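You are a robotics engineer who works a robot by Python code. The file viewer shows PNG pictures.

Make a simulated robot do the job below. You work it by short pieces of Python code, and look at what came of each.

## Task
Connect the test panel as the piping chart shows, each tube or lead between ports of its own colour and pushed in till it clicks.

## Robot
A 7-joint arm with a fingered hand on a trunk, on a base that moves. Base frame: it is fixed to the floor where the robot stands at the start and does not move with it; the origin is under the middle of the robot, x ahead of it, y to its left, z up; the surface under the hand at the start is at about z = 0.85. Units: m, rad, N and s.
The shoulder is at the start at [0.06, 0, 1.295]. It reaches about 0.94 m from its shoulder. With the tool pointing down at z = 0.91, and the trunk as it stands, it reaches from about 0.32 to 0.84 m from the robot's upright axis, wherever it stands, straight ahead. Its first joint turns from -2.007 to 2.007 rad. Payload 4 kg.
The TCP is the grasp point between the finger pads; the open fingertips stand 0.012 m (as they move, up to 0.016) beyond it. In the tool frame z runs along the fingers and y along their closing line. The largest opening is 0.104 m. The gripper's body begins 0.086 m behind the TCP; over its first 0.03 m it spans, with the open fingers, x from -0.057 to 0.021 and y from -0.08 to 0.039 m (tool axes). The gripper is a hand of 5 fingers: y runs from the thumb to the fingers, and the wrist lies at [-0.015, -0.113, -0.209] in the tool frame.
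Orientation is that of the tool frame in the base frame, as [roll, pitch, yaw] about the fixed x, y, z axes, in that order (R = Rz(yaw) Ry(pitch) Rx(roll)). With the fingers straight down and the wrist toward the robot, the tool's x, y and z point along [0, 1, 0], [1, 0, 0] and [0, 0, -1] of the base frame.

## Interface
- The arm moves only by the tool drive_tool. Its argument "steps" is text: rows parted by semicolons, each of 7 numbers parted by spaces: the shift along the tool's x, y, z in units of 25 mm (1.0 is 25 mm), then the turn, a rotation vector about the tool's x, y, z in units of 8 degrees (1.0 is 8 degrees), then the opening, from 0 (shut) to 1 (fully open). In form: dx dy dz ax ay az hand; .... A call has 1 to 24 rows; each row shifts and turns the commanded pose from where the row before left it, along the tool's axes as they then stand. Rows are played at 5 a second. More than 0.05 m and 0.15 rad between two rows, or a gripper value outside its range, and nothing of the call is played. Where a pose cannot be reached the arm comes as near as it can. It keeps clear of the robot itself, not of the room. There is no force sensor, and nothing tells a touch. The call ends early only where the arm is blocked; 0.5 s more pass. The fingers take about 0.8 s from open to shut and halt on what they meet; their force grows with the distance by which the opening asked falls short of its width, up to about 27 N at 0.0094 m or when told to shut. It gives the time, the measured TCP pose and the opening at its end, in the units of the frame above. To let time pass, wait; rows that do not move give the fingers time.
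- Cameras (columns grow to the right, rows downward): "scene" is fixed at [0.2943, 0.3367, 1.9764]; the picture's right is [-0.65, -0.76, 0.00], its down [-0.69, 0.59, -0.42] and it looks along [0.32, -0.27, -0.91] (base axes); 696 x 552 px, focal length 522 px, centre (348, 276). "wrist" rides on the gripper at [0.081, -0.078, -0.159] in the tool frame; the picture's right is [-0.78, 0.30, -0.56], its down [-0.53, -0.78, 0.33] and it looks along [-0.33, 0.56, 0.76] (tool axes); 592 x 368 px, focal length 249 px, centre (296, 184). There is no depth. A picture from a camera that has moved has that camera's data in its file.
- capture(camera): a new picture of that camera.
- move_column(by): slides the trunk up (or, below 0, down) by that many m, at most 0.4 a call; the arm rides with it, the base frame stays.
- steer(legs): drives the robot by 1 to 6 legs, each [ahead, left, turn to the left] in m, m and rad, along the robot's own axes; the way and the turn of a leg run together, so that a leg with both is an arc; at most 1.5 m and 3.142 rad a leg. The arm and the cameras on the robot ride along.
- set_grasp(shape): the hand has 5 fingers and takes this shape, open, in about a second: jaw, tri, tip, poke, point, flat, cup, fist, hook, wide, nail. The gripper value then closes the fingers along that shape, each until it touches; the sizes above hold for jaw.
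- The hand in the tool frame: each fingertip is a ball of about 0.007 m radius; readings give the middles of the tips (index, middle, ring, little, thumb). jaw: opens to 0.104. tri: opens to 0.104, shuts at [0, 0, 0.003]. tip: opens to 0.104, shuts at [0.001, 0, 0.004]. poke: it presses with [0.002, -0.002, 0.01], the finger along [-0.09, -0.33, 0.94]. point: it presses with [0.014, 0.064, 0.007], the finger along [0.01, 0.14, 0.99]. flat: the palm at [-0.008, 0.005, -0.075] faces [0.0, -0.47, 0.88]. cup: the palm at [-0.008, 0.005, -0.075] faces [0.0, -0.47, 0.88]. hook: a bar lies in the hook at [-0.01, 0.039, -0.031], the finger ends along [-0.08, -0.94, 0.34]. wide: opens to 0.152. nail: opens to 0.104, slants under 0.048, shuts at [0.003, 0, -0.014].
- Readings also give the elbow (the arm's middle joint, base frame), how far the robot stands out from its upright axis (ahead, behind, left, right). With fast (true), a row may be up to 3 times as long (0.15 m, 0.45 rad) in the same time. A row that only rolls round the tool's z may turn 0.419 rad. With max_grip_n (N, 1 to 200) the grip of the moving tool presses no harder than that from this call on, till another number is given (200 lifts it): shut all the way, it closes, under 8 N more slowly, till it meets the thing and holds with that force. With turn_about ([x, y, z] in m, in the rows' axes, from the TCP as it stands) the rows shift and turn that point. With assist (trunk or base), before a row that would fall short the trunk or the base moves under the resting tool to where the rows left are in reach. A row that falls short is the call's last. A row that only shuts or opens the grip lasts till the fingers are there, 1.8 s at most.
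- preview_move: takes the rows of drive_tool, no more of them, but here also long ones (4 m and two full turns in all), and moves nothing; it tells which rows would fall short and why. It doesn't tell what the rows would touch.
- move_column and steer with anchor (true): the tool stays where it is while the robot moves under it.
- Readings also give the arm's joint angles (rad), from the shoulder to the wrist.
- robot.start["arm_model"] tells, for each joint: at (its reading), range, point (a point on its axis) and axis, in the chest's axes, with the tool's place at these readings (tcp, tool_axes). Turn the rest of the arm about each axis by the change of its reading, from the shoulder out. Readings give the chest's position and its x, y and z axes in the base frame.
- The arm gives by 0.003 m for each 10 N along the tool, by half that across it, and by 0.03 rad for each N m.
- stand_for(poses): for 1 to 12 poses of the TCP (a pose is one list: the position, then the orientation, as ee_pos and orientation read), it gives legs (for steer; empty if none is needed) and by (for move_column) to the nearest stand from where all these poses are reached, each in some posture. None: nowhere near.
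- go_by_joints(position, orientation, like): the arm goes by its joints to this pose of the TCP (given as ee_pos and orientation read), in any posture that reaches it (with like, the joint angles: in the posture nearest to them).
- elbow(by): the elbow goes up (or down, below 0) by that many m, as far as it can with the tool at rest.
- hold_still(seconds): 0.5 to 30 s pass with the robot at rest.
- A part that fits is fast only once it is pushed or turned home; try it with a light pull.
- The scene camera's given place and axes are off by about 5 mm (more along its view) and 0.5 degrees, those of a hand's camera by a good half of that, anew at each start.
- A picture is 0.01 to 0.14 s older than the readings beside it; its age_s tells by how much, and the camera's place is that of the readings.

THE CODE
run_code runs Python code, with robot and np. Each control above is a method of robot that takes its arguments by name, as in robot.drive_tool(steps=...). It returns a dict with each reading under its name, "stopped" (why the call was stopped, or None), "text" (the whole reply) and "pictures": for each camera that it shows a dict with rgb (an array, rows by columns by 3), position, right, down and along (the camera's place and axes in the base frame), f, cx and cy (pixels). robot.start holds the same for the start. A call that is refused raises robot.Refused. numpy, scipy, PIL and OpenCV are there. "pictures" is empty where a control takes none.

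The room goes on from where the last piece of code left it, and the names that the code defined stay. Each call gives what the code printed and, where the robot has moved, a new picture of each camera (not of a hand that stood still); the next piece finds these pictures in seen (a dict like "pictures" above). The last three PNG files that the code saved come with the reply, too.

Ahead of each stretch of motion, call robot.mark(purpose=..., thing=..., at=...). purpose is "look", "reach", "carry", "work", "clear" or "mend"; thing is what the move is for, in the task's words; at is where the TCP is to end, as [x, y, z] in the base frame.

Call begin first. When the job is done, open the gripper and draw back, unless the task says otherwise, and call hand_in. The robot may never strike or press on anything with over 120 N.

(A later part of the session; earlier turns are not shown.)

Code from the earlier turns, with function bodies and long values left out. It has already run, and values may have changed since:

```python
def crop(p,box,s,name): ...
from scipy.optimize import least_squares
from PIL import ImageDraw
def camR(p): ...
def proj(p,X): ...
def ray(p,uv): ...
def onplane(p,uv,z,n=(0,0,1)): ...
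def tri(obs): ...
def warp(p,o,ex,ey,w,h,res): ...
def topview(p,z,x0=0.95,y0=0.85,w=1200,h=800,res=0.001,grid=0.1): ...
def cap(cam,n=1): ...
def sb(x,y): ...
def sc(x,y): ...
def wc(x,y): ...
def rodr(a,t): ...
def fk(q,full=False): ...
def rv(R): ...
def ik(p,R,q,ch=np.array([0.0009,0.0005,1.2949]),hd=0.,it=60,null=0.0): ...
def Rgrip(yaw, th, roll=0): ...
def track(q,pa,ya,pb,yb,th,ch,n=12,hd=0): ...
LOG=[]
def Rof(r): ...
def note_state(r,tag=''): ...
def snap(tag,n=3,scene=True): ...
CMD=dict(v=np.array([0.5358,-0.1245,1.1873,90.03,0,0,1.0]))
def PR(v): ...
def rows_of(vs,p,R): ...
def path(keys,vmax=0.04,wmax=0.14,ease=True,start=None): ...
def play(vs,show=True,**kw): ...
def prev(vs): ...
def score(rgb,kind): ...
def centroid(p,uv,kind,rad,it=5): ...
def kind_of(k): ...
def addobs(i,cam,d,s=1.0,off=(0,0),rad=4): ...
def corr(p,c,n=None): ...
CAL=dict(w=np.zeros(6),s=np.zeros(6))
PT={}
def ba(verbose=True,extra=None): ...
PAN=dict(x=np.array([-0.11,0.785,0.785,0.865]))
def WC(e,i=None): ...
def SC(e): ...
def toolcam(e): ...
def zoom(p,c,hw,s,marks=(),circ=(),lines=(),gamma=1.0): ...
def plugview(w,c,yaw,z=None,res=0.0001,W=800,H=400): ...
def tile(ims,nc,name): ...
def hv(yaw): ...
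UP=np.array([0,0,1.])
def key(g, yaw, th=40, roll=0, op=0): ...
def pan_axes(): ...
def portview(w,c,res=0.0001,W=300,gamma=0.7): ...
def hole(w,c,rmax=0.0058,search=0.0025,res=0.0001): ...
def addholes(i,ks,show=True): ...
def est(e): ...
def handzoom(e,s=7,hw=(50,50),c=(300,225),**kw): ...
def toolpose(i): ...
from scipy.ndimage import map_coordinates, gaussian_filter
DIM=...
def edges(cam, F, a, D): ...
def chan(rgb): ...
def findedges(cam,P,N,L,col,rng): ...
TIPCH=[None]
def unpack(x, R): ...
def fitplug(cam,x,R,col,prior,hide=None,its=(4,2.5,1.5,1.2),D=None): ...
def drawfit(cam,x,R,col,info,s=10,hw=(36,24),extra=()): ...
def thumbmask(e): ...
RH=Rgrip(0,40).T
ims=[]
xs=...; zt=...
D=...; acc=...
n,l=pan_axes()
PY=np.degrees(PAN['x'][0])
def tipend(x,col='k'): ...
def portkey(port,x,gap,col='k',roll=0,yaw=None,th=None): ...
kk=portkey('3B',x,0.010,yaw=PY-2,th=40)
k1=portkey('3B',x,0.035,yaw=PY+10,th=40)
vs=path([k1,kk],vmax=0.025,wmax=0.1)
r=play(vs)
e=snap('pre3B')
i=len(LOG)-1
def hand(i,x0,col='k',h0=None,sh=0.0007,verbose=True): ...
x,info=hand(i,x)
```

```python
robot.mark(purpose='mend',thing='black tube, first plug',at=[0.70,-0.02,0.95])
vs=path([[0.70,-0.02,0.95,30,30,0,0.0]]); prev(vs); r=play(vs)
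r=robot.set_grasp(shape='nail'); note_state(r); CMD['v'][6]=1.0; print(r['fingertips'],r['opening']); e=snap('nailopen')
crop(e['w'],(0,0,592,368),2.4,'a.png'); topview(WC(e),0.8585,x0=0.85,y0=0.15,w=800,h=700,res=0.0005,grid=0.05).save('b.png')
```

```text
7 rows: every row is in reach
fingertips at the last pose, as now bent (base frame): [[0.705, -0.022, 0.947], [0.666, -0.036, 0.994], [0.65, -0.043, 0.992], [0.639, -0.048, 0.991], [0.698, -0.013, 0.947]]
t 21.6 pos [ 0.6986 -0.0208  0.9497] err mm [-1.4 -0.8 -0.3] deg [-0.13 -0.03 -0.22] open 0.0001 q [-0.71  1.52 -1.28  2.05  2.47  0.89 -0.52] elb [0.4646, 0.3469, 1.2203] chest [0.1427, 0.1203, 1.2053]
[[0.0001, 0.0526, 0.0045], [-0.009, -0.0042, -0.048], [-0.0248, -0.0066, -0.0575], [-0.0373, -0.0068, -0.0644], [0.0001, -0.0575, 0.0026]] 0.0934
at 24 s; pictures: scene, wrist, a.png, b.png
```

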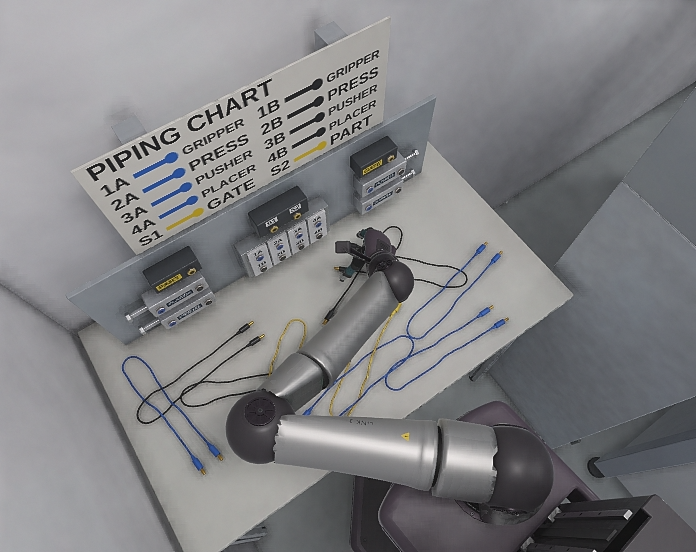

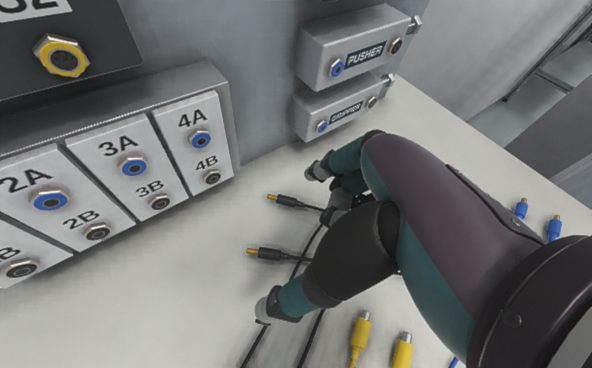

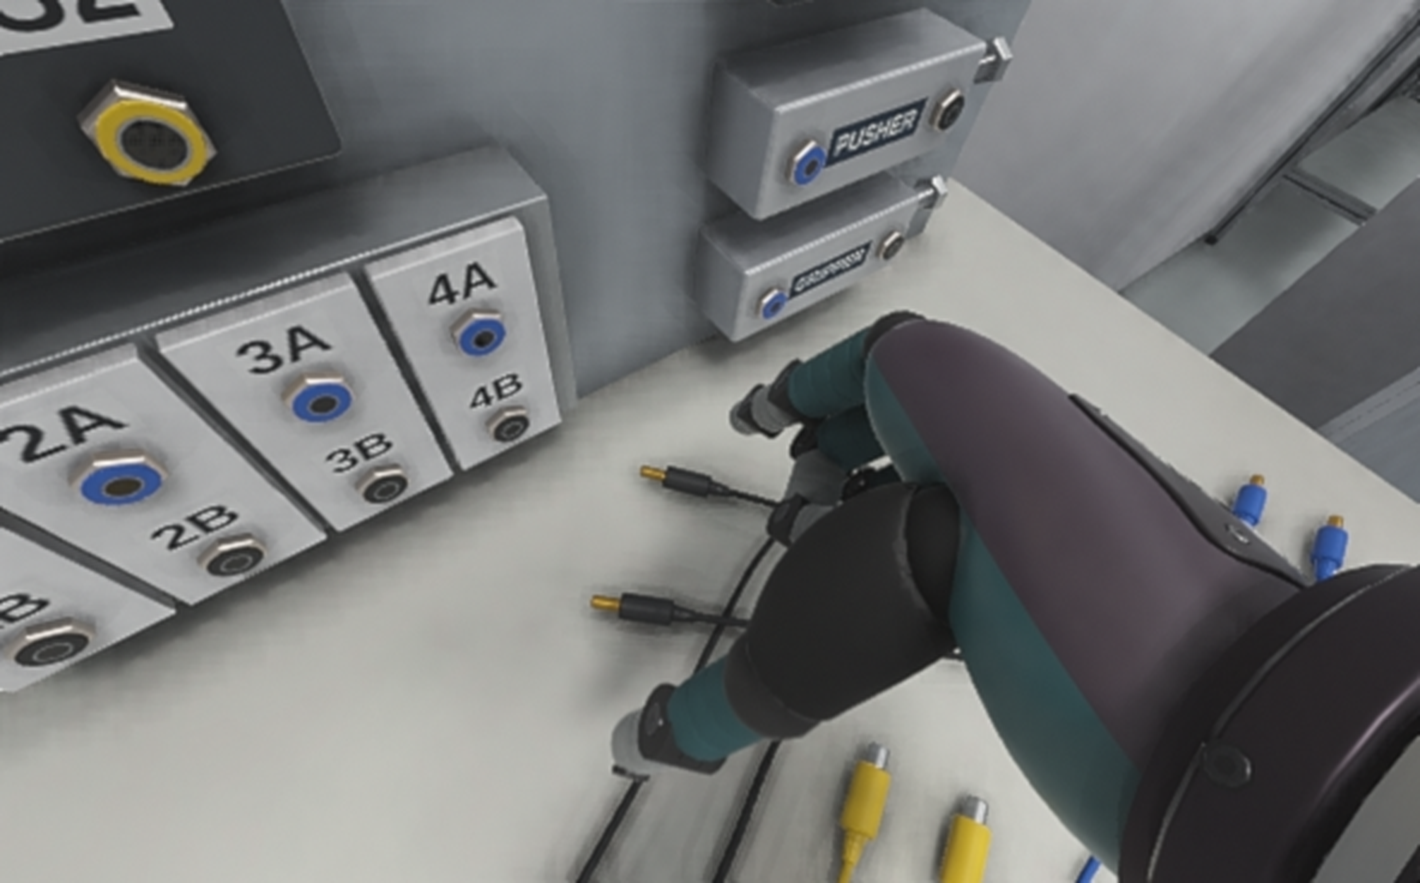

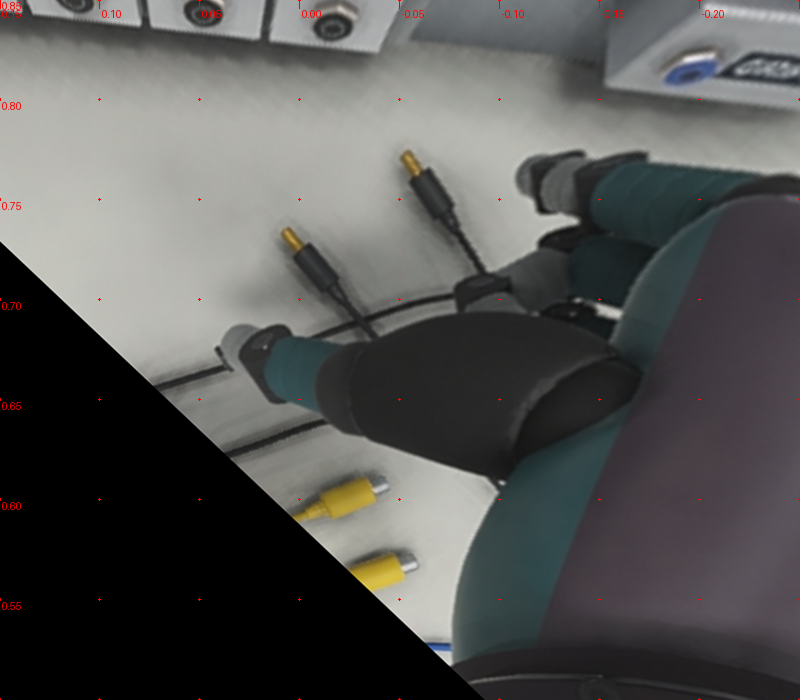

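```python
def tableplug(cam,tipuv,yaw0,col='k',z=None,hide=None):
    z=PAN['x'][3] if z is None else z
    c=centroid(cam,tipuv,'yel',7) if col!='y' else np.array(tipuv); X=onplane(cam,c,z); F=X-0.007*hv(yaw0)
    x,info=fitplug(cam,np.r_[F,np.radians(yaw0),0],np.eye(3),col,lambda x:[(x[2]-z)/0.0001,x[4]/0.001],hide,its=(4,2.5,1.5,1.2))
    print('plug front',x[:3],'heading',np.degrees(x[3]).round(1),{str(k):v for k,v in info['res'].items()}); return x,info
i=len(LOG)-1; addholes(i,['2A','3A','4A','2B','3B','4B','1B','S2','RuA'],show=False); addholes(i-1,['2A','3A','S1','S2','2B'],show=True); ba(False); print(CAL,PAN)
xp,info=tableplug(WC(LOG[i],i),(251,251),42)
yaw=np.degrees(xp[3]); g=xp[:3]-0.011*hv(yaw)
robot.mark(purpose='mend',thing='black tube, first plug',at=list(g))
r=play(path([key(g+0.022*UP,yaw,30,op=0.21)]),max_grip_n=200); e=snap('nailhover'); print(r['fingertips'])
s=SC(e); tw=e['tips']@e['R'].T+e['p']
tile([handzoom(e,s=9),zoom(s,proj(s,e['p']),(30,30),15,circ=[(t,0.007) for t in tw],gamma=0.7)],2,'a.png')
```

```text
11 2A [2.  0.4] 0.04
11 3A [1.6 0. ] 0.1
11 S1 [0.9 0.5] 0.04
11 S2 [0.3 0.4] 0.05
11 2B [ 1.7 -0.4] 0.46
{'w': array([-0.0044,  0.0031,  0.0036,  0.0065, -0.002 , -0.0011]), 's': array([ 0.003 ,  0.0071, -0.0004, -0.0091,  0.0038, -0.0076])} {'x': array([-0.1104,  0.7899,  0.7899,  0.8573])}
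plug front [ 0.7264 -0.0013  0.8573] heading 39.7 {'end': (5, -0.07), 'body': (32, -0.07), 'front': (6, 0.04), 'tip': (16, -0.1), 'rim': (5, -0.2), 'rear': (3, -0.4)}
t 25.6 pos [ 0.7152 -0.01    0.8822] err mm [-1.6 -0.7  0.3] deg [ 0.    0.12 -0.22] open 0.0344 q [-0.64  1.71 -1.19  1.92  2.69  0.99 -0.67] elb [0.4768, 0.3288, 1.1615] chest [0.1416, 0.1206, 1.2087]
[[0.002, 0.0216, -0.0142], [-0.0091, -0.0025, -0.0488], [-0.0245, -0.0071, -0.0557], [-0.0365, -0.0076, -0.0615], [0.0019, -0.0219, -0.0156]]
at 26 s; pictures: scene, wrist, a.png
```

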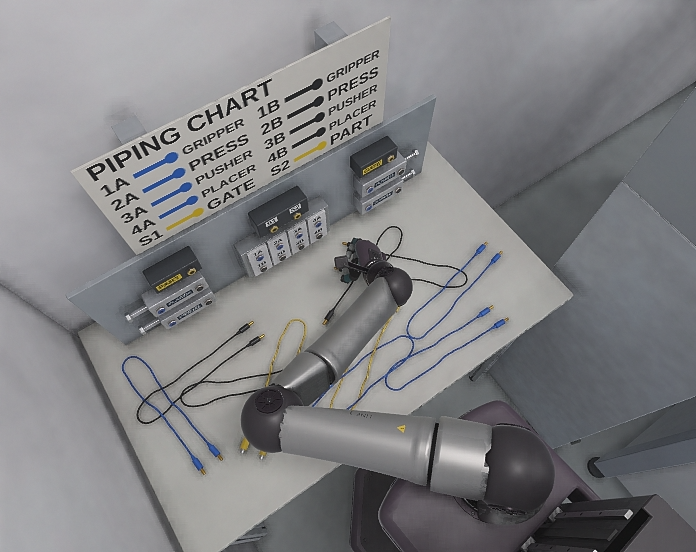

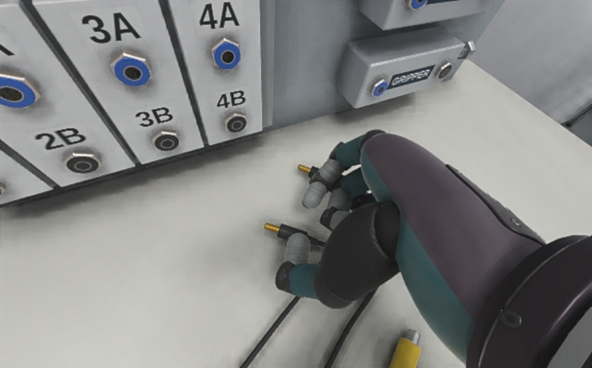

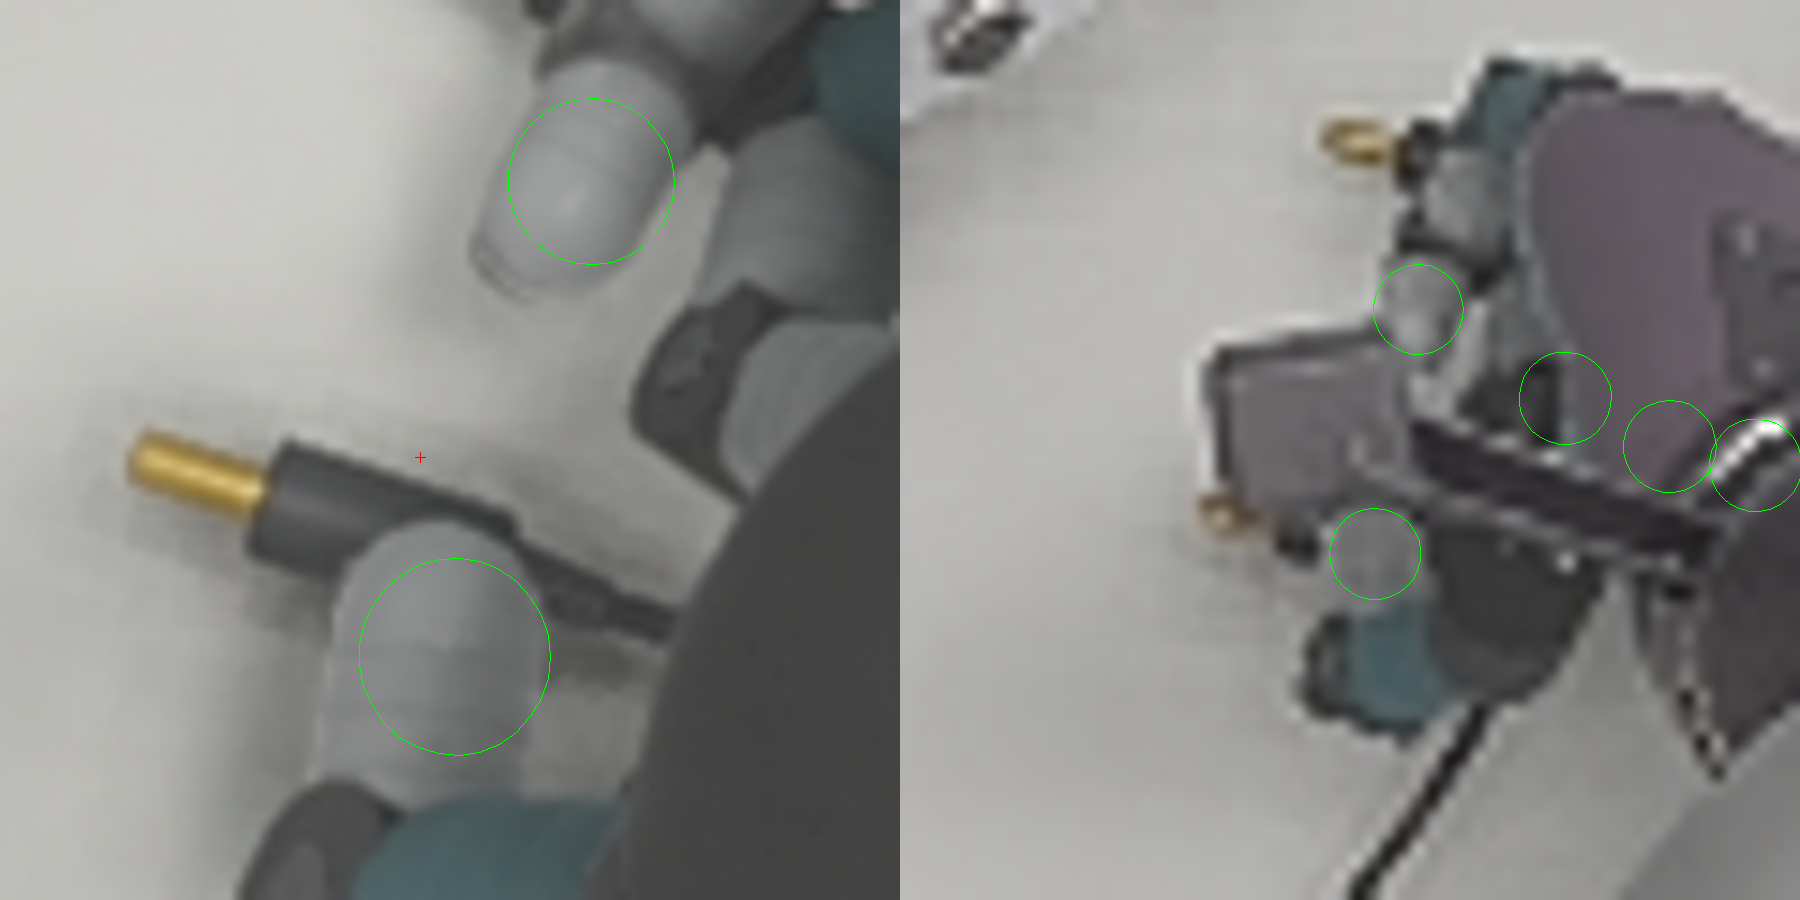

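```python
e=LOG[3]; s=SC(e); w=WC(e,3); im=zoom(corr(e['s'],CAL['s']),proj(s,e['p']),(40,40),12); 
e=LOG[-1]; tc=toolcam(e)
def hz(u,v,s=9): return np.array([250+u/s,175+v/s])
for nm,uv,xx in [('index nail mid',hz(497,283),0.002),('thumb end',hz(452,520),0.002),('middle DIP',hz(700,385),-0.010),('middle DIP edge',hz(632,405),-0.006),('thumb IP',hz(330,860),0.003)]:
    print(nm,onplane(tc,uv,xx,(1,0,0)))
print(onplane(tc,hz(470,255),0.0065,(1,0,0)),onplane(tc,hz(525,302),-0.0025,(1,0,0)))
zoom(tc,(330,200),(45,40),12,gamma=0.5).save('a.png')
e=LOG[12]; zoom(toolcam(e),(275,305),(25,25),16,gamma=0.6,circ=[(e['tips'][4],0.007)]).save('b.png')
e=LOG[0]; s=SC(e); tw=e['tips']@e['R'].T+e['p']; zoom(s,(595,195),(55,50),10,gamma=0.6,circ=[(t,0.007) for t in tw]).save('c.png')
```

```text
index nail mid [ 0.002   0.0145 -0.004 ]
thumb end [ 0.002  -0.0095 -0.0092]
middle DIP [-0.01    0.0069 -0.0198]
middle DIP edge [-0.006   0.0034 -0.0172]
thumb IP [ 0.003  -0.0373 -0.0092]
[ 0.0065  0.0139 -0.0062] [-0.0025  0.0159 -0.0016]
at 26 s; pictures: a.png, b.png, c.png
```

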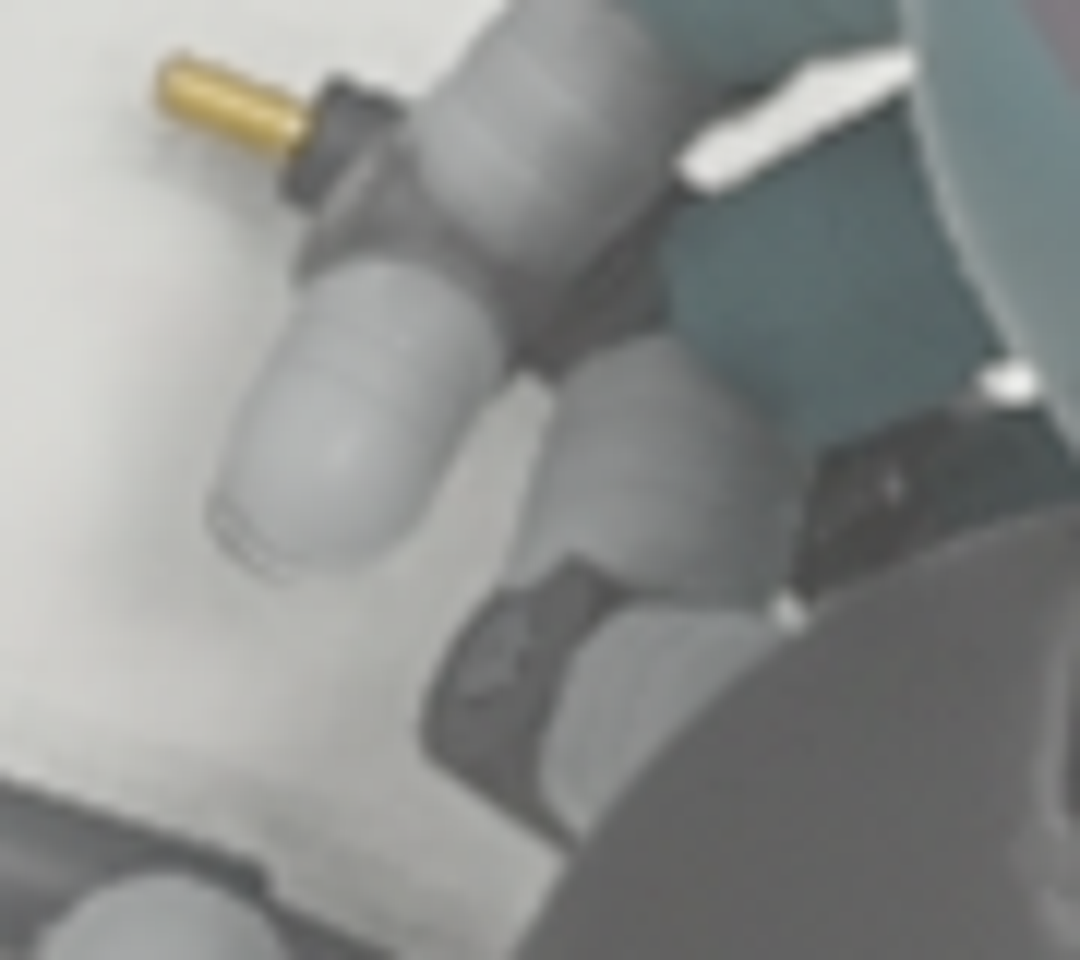

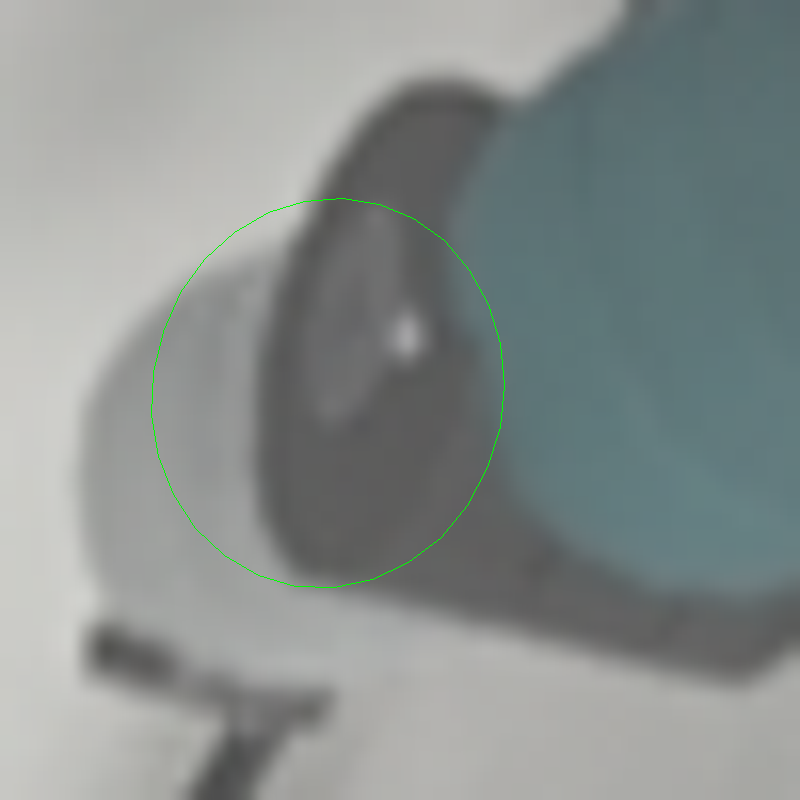

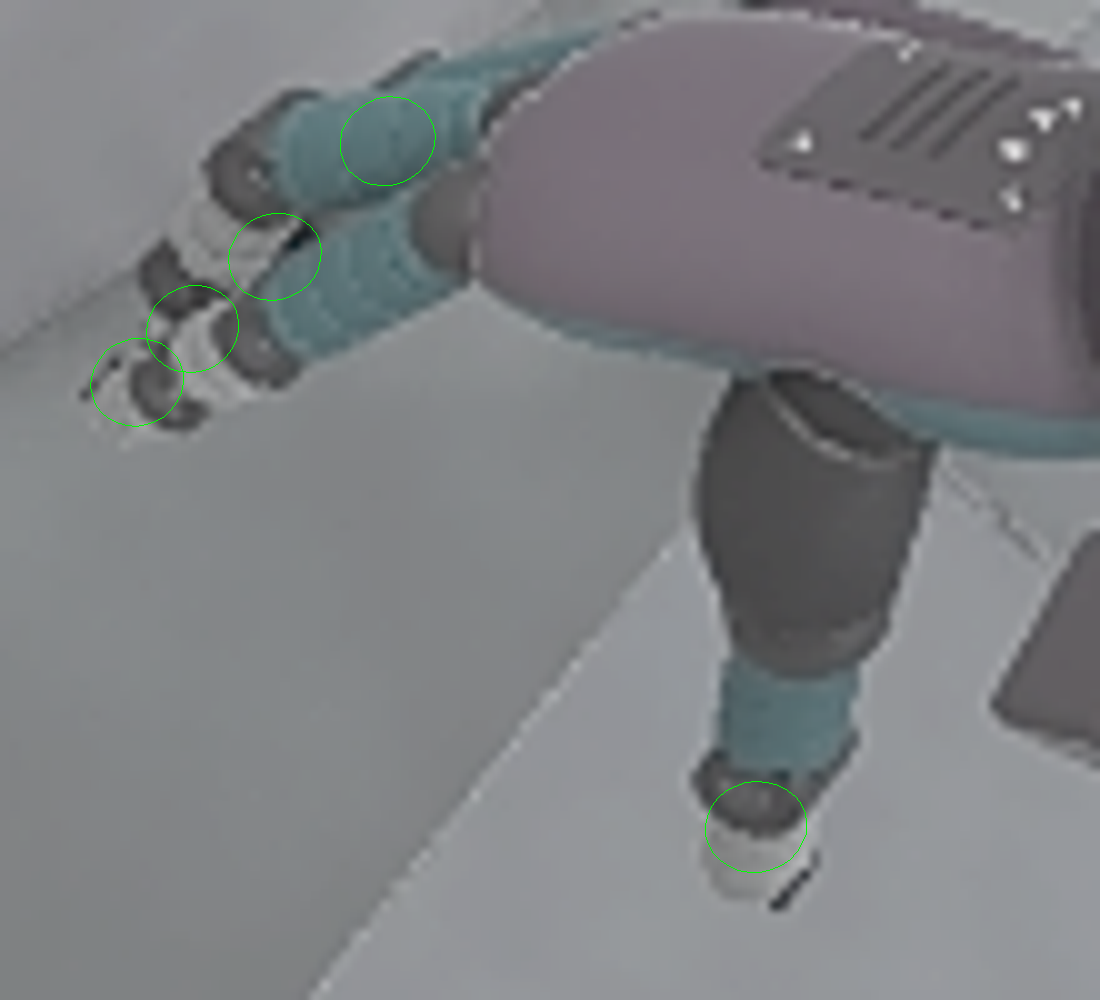

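```python
TH=30
def nkey(g,yaw,z,op,th=None,roll=0):   # g: grip point on the plug; z: height of the TCP
    th=TH if th is None else th
    a=hv(yaw); lf=np.cross(UP,a); t=np.radians(th)
    p=np.array(g)-a*(0.002*np.cos(t)-0.010*np.sin(t)); return [p[0],p[1],z,yaw,th,roll,op]
BIAS=np.array([0.0012,0.0004,0])
r=play(path([nkey(g+BIAS,yaw,0.858,0.21),nkey(g+BIAS,yaw,0.8495,0.21)],vmax=0.012)); e=snap('naildown'); print(r['fingertips'], est(e)[0]-CMD['v'][:3])
tile([handzoom(LOG[-2],s=8),handzoom(e,s=8)],2,'a.png')
```

```text
t 27.3 pos [ 0.721  -0.0062  0.848 ] err mm [-0.7 -0.4 -1.5] deg [-0.04  0.09 -0.31] open 0.0221 q [-0.64  1.77 -1.15  1.87  2.75  0.95 -0.67] elb [0.4729, 0.3292, 1.137] chest [0.1416, 0.1196, 1.2047]
[[0.003, 0.0183, -0.0139], [-0.0093, -0.0038, -0.047], [-0.025, -0.0058, -0.0544], [-0.0365, -0.0076, -0.0615], [0.002, -0.0188, -0.0151]] [-0.0025 -0.0005 -0.0014]
at 27 s; pictures: scene, wrist, a.png
```

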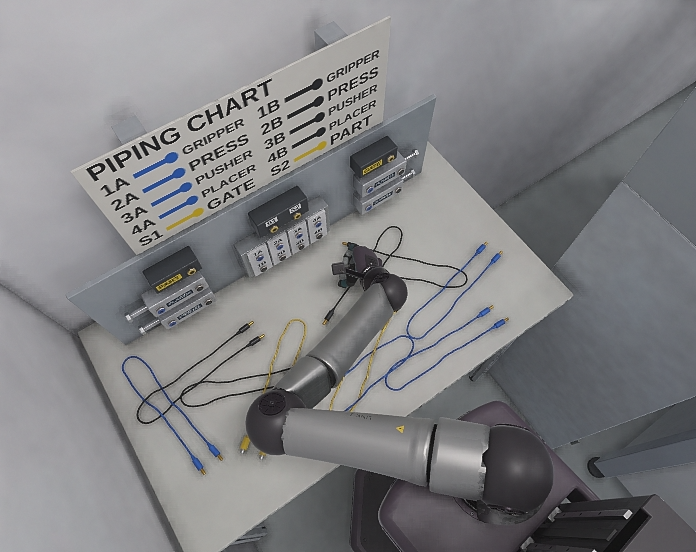

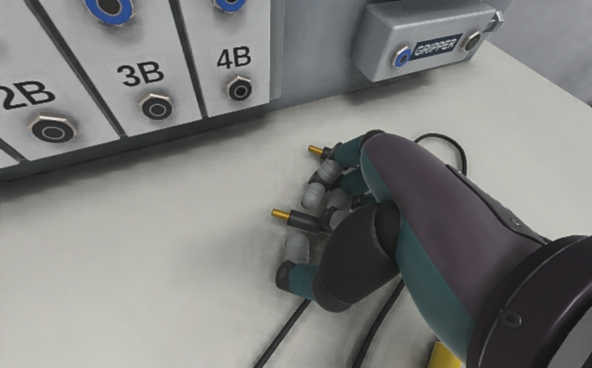

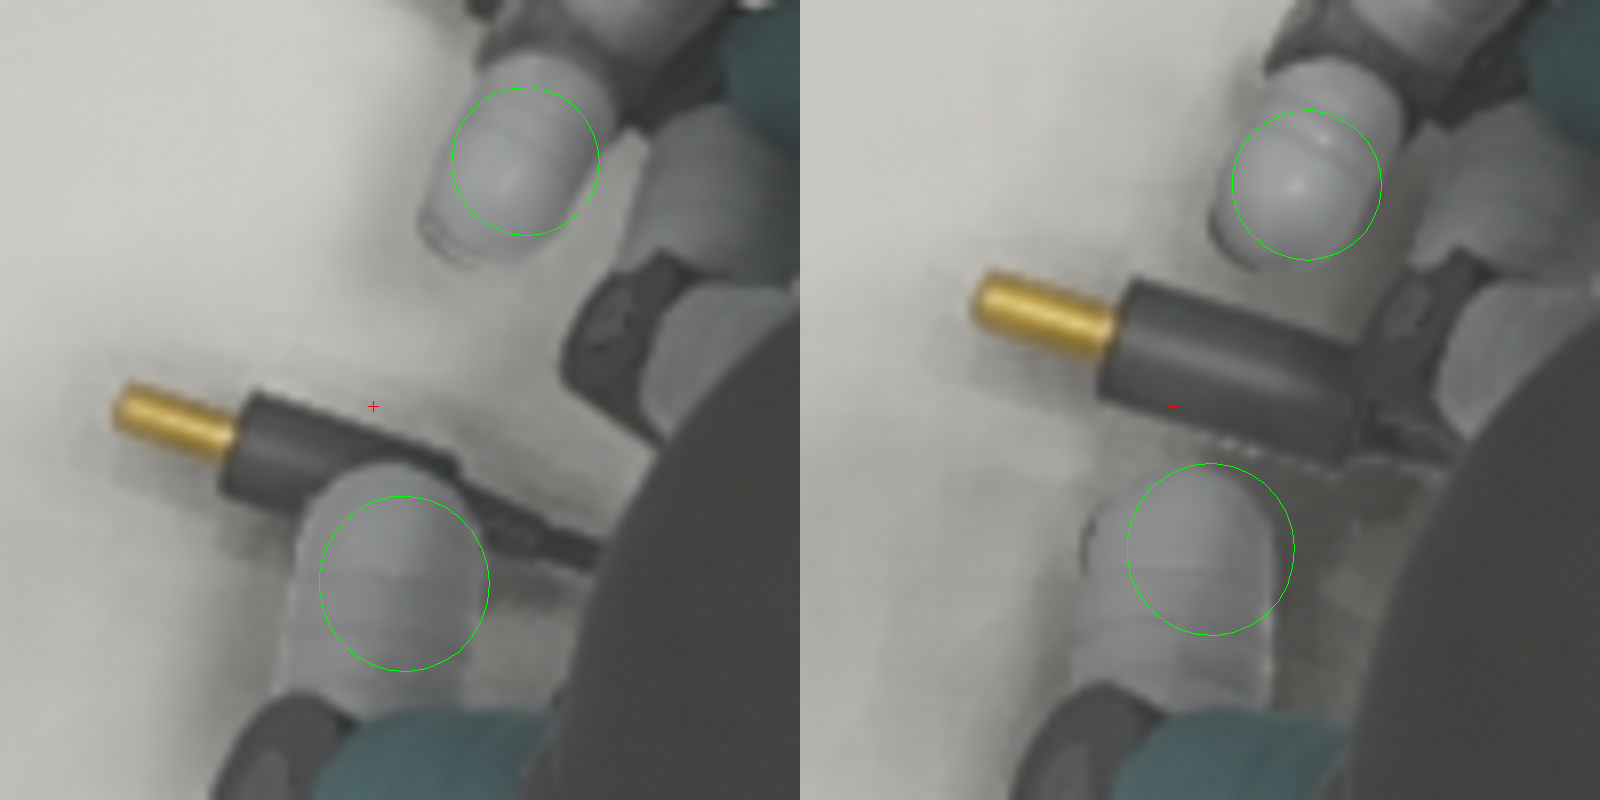

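```python
v=CMD['v'].copy(); v[2]-=0.0035
r=play([v]); e=snap('naildown2'); print(r['fingertips'], est(e)[0]-CMD['v'][:3])
for i in (len(LOG)-3,len(LOG)-2,len(LOG)-1): addholes(i,['2B','3B','4B','RlA'],show=False)
ba(False)
for i in range(len(LOG)-3,len(LOG)): print(LOG[i]['tag'],toolpose(i)[0],LOG[i]['p'])
print(CAL,PAN)
tile([handzoom(LOG[-2],s=8),handzoom(e,s=8)],2,'a.png')
```

```text
t 28.0 pos [ 0.7202 -0.0066  0.8468] err mm [-1.5 -0.8  0.8] deg [-0.04  0.09 -0.31] open 0.0221 q [-0.65  1.77 -1.15  1.87  2.76  0.95 -0.68] elb [0.4733, 0.3266, 1.1325] chest [0.1416, 0.1196, 1.2047]
[[0.003, 0.0183, -0.0139], [-0.0093, -0.0038, -0.047], [-0.025, -0.0058, -0.0544], [-0.0365, -0.0076, -0.0615], [0.002, -0.0188, -0.0151]] [-0.0027 -0.0002 -0.0002]
nailhover [ 0.7137 -0.0099  0.8816] [ 0.7152 -0.01    0.8822]
naildown [ 0.7197 -0.0066  0.8488] [ 0.721  -0.0062  0.848 ]
naildown2 [ 0.7192 -0.0059  0.8463] [ 0.7202 -0.0066  0.8468]
{'w': array([-0.0041,  0.003 ,  0.0034,  0.0068, -0.0016, -0.0004]), 's': array([ 0.0032,  0.007 , -0.0007, -0.0088,  0.0037, -0.0069])} {'x': array([-0.1098,  0.7896,  0.7896,  0.8574])}
at 28 s; pictures: scene, wrist, a.png
```

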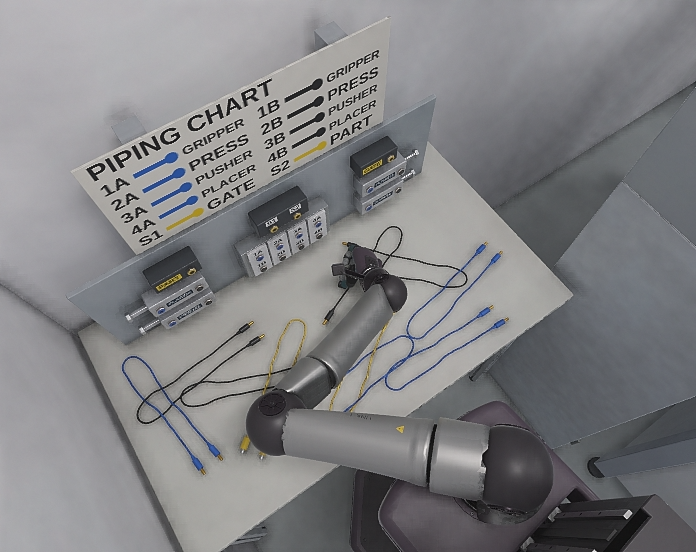

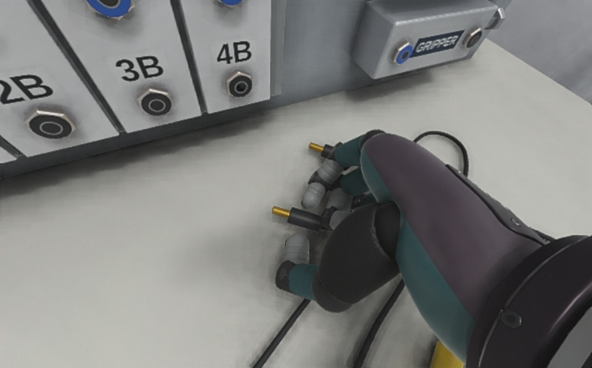

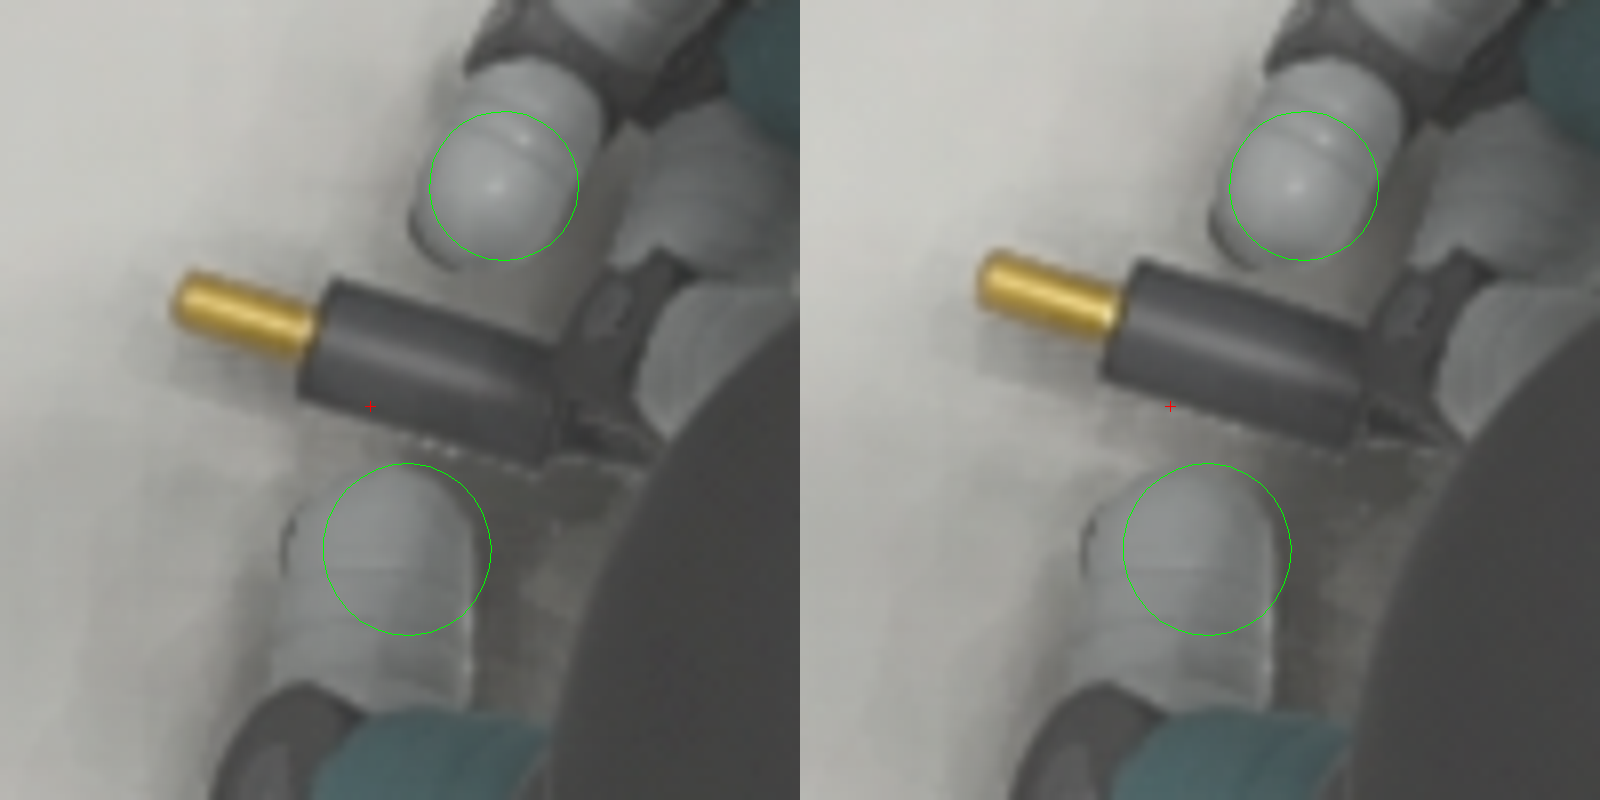

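```python
v=CMD['v'].copy(); v[6]=0
r=play([v],max_grip_n=5); e=snap('nailshut'); print(r['fingertips'], est(e)[0]-CMD['v'][:3])
tile([handzoom(LOG[-2],s=8),handzoom(e,s=8)],2,'a.png')
```

```text
t 29.3 pos [ 0.7201 -0.0068  0.8468] err mm [-1.6 -1.   0.8] deg [-0.04  0.09 -0.31] open 0.0061 q [-0.65  1.77 -1.15  1.87  2.76  0.95 -0.68] elb [0.4733, 0.3266, 1.1325] chest [0.1415, 0.1196, 1.2047]
[[0.0039, 0.0084, -0.0132], [-0.0088, -0.0041, -0.05], [-0.0246, -0.0077, -0.058], [-0.0357, -0.0078, -0.0654], [0.003, -0.0142, -0.0145]] [-0.0027 -0.0004 -0.0001]
at 29 s; pictures: scene, wrist, a.png
```

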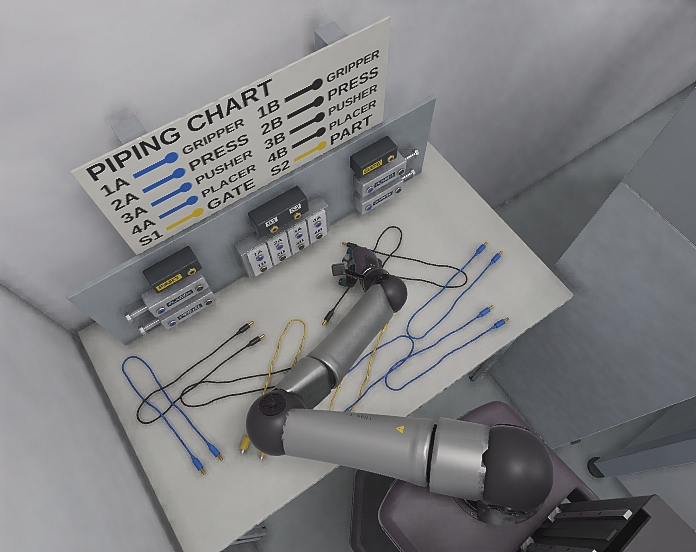

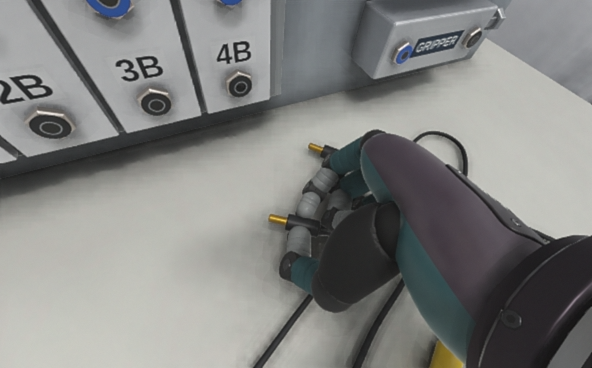

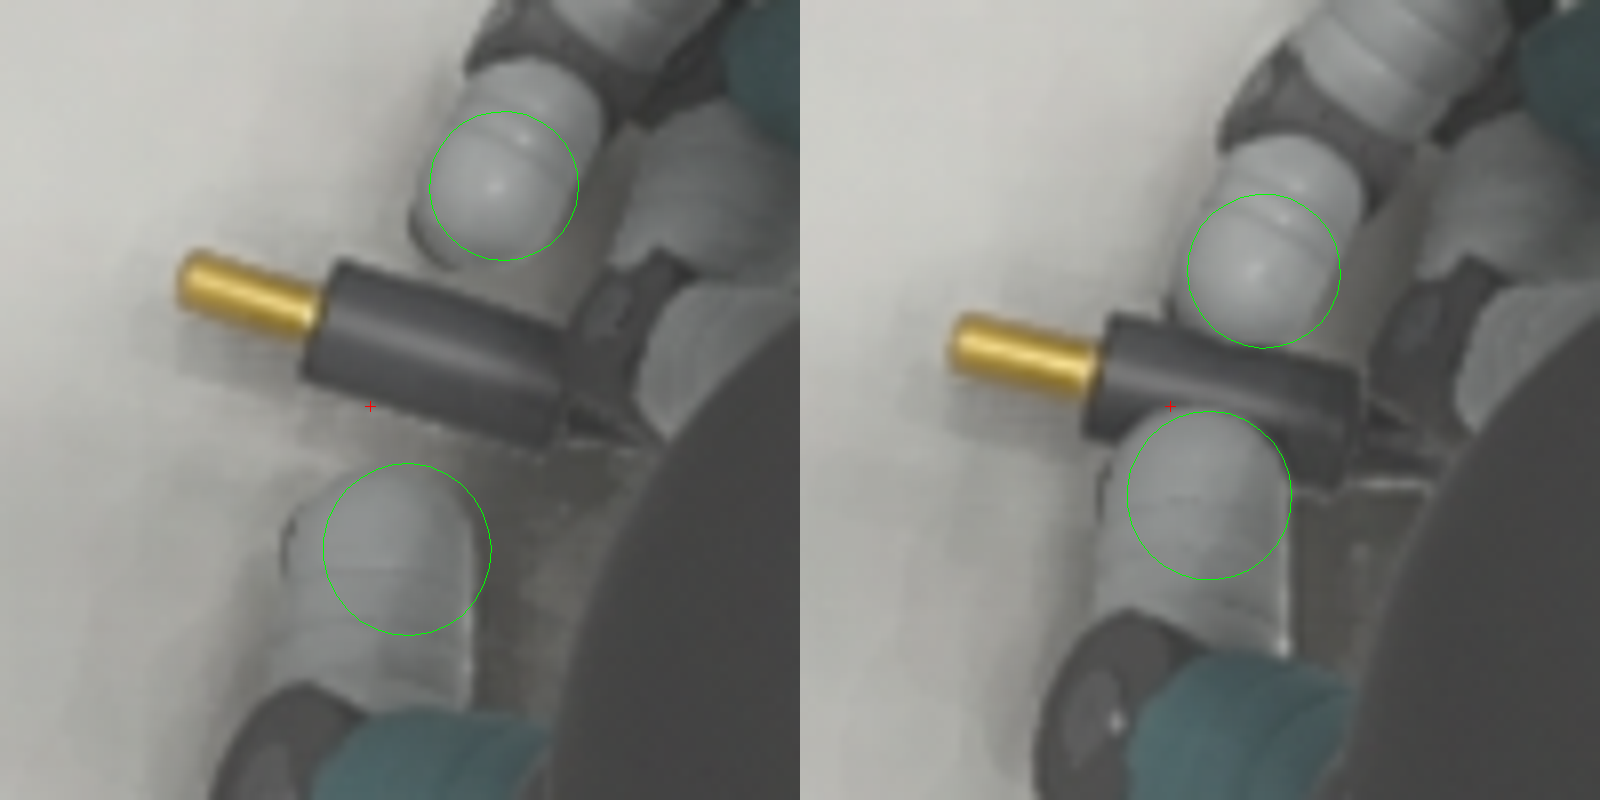

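```python
RH=Rgrip(0,TH).T
def ballmask(e,rr=1.22):
    tc=toolcam(e); cs=[(proj(tc,t),rr*tc['f']*0.007/np.linalg.norm(t-tc['position'])) for t in e['tips'][[0,4]]]
    def hide(uv): return np.any([np.hypot(*(uv-c+[0.8,0]).T)<r_+0.8 for c,r_ in cs],0)
    return hide
thumbmask=ballmask
def ontable(i,x0,col='k'):
    e=LOG[i]; tc=toolcam(e); p,R=toolpose(i); zt=PAN['x'][3]+(0.0012 if col=='y' else 0)
    x,info=fitplug(tc,x0,RH,col,lambda x:[((p+R@RH@x[:3])[2]-zt)/0.0001,(R@unpack(x,RH)[1])[2]/0.002],ballmask(e),its=(6,4,2.5,1.5,1.2))
    print('on table',(x[:3]*1e3).round(1),np.degrees(x[3:]).round(1),{str(k):v for k,v in info['res'].items()},'tips',(e['tips'][[0,4]]@RH*1e3).round(1).tolist()); return x,info
i0=len(LOG)-1; xs,info=ontable(i0,[0.008,0.003,0.011,0,0]); ims=[drawfit(toolcam(LOG[i0]),xs,RH,'k',info)]
v=CMD['v'].copy(); v[2]+=0.024
robot.mark(purpose='carry',thing='black tube, first plug to 3B',at=list(PT['3B']-0.012*n))
r=play(path([v],vmax=0.008,ease=False)); e=snap('naillift'); print(r['fingertips'])
try:
    x,info=hand(len(LOG)-1,xs,sh=0.003); ims.append(drawfit(toolcam(e),x,RH,'k',info))
except Exception as ex: print(ex)
tile([handzoom(LOG[-2],s=7),handzoom(e,s=7)]+ims,2,'a.png')
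```

```text
on table [ 8.2  5.7 11.5] [5.2 0.2] {'end': (5, 0.27), 'body': (7, -0.01), 'front': (6, -0.03), 'tip': (16, 0.12), 'rim': (5, -0.11)} tips [[-3.2, -8.4, 13.4], [-4.7, 14.2, 14.1]]
t 30.5 pos [ 0.7197 -0.0079  0.87  ] err mm [-2.  -2.1 -0. ] deg [-0.11  0.18 -0.31] open 0.005 q [-0.65  1.72 -1.18  1.9   2.7   0.97 -0.67] elb [0.4762, 0.3284, 1.1532] chest [0.1416, 0.1196, 1.2047]
[[0.0027, 0.0084, -0.0132], [-0.0086, -0.0034, -0.0574], [-0.0251, -0.0067, -0.0642], [-0.0367, -0.0055, -0.0692], [0.0027, -0.0129, -0.0145]]
in hand [ 7.8  5.7 11.8] [ 2.9 -2.2] {'end': (5, -0.12), 'body': (8, 0.03), 'front': (6, 0.06), 'tip': (16, 0.42), 'rim': (5, -0.03), 'rear': (6, -0.11)} tips [[-4.3, -8.4, 12.8], [-4.9, 12.9, 13.9]]
at 30 s; pictures: scene, wrist, a.png
```

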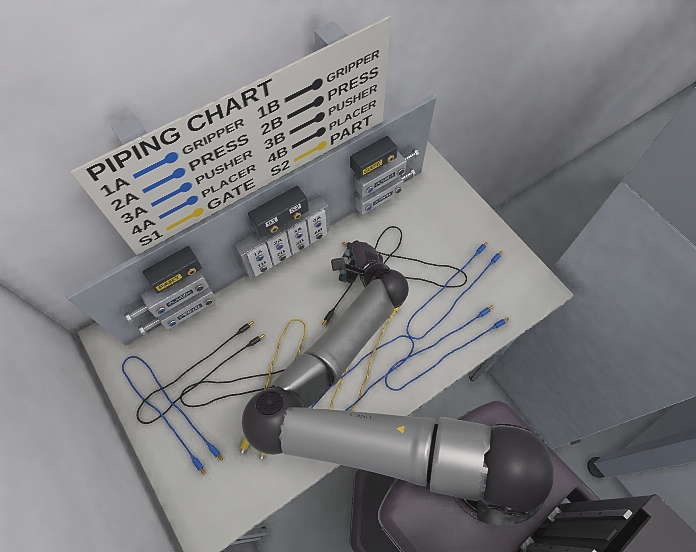

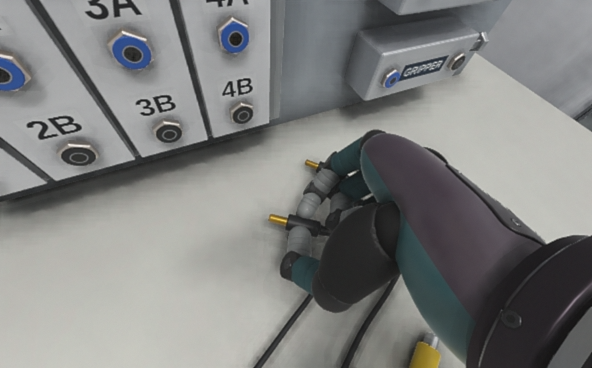

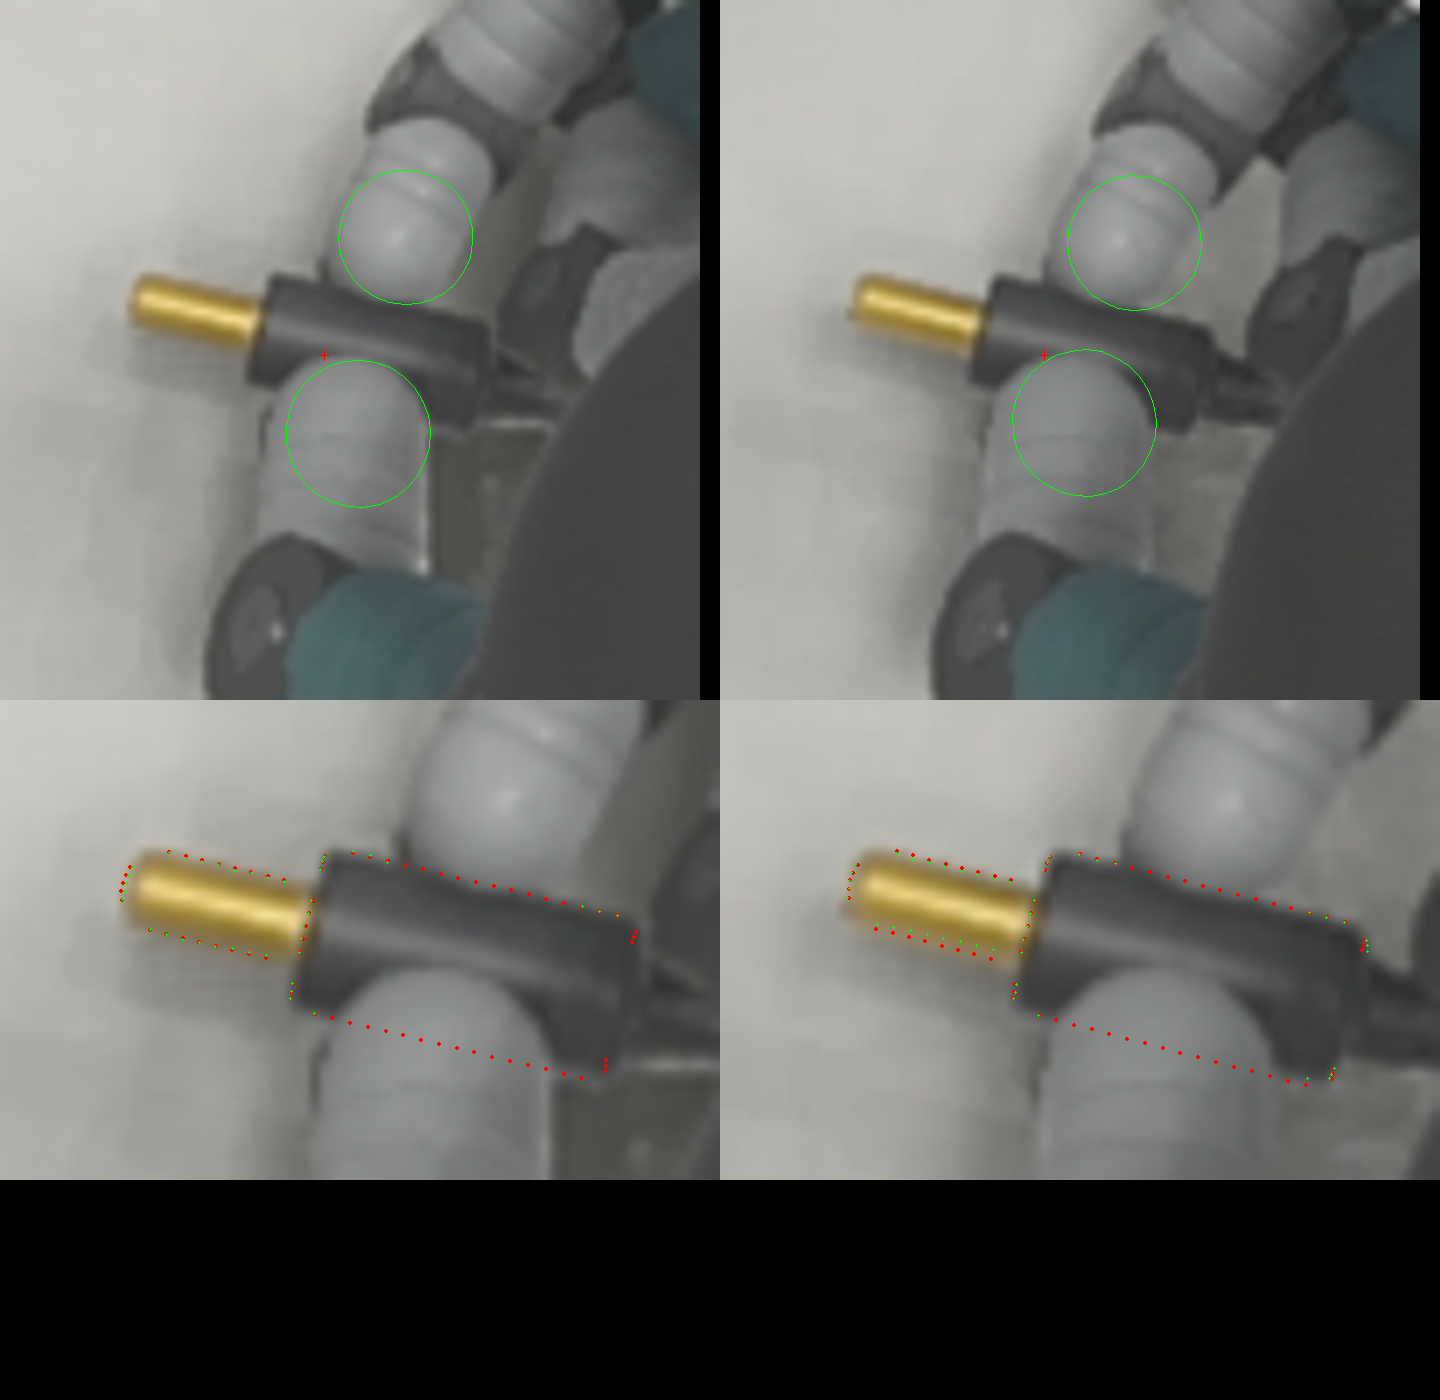

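```python
r=robot.hold_still(seconds=2); note_state(r); e=snap('nailhold'); print(r['fingertips'],r['opening'],r['t'])
ims=[]
try:
    x,info=hand(len(LOG)-1,x,sh=0.003); ims.append(drawfit(toolcam(e),x,RH,'k',info))
except Exception as ex: print(ex)
tile([handzoom(LOG[-2],s=7),handzoom(e,s=7)]+ims,2,'a.png')
```

```text
[[0.0027, 0.0084, -0.0132], [-0.0086, -0.0034, -0.0574], [-0.0251, -0.0067, -0.0642], [-0.0367, -0.0055, -0.0692], [0.0027, -0.0129, -0.0145]] 0.005 32.5
in hand [ 7.8  5.8 11.9] [ 2.9 -2.2] {'end': (5, -0.11), 'body': (8, 0.02), 'front': (6, 0.05), 'tip': (16, 0.39), 'rim': (5, -0.02), 'rear': (6, -0.09)} tips [[-4.3, -8.4, 12.8], [-4.9, 12.9, 13.9]]
at 32 s; pictures: scene, wrist, a.png
```

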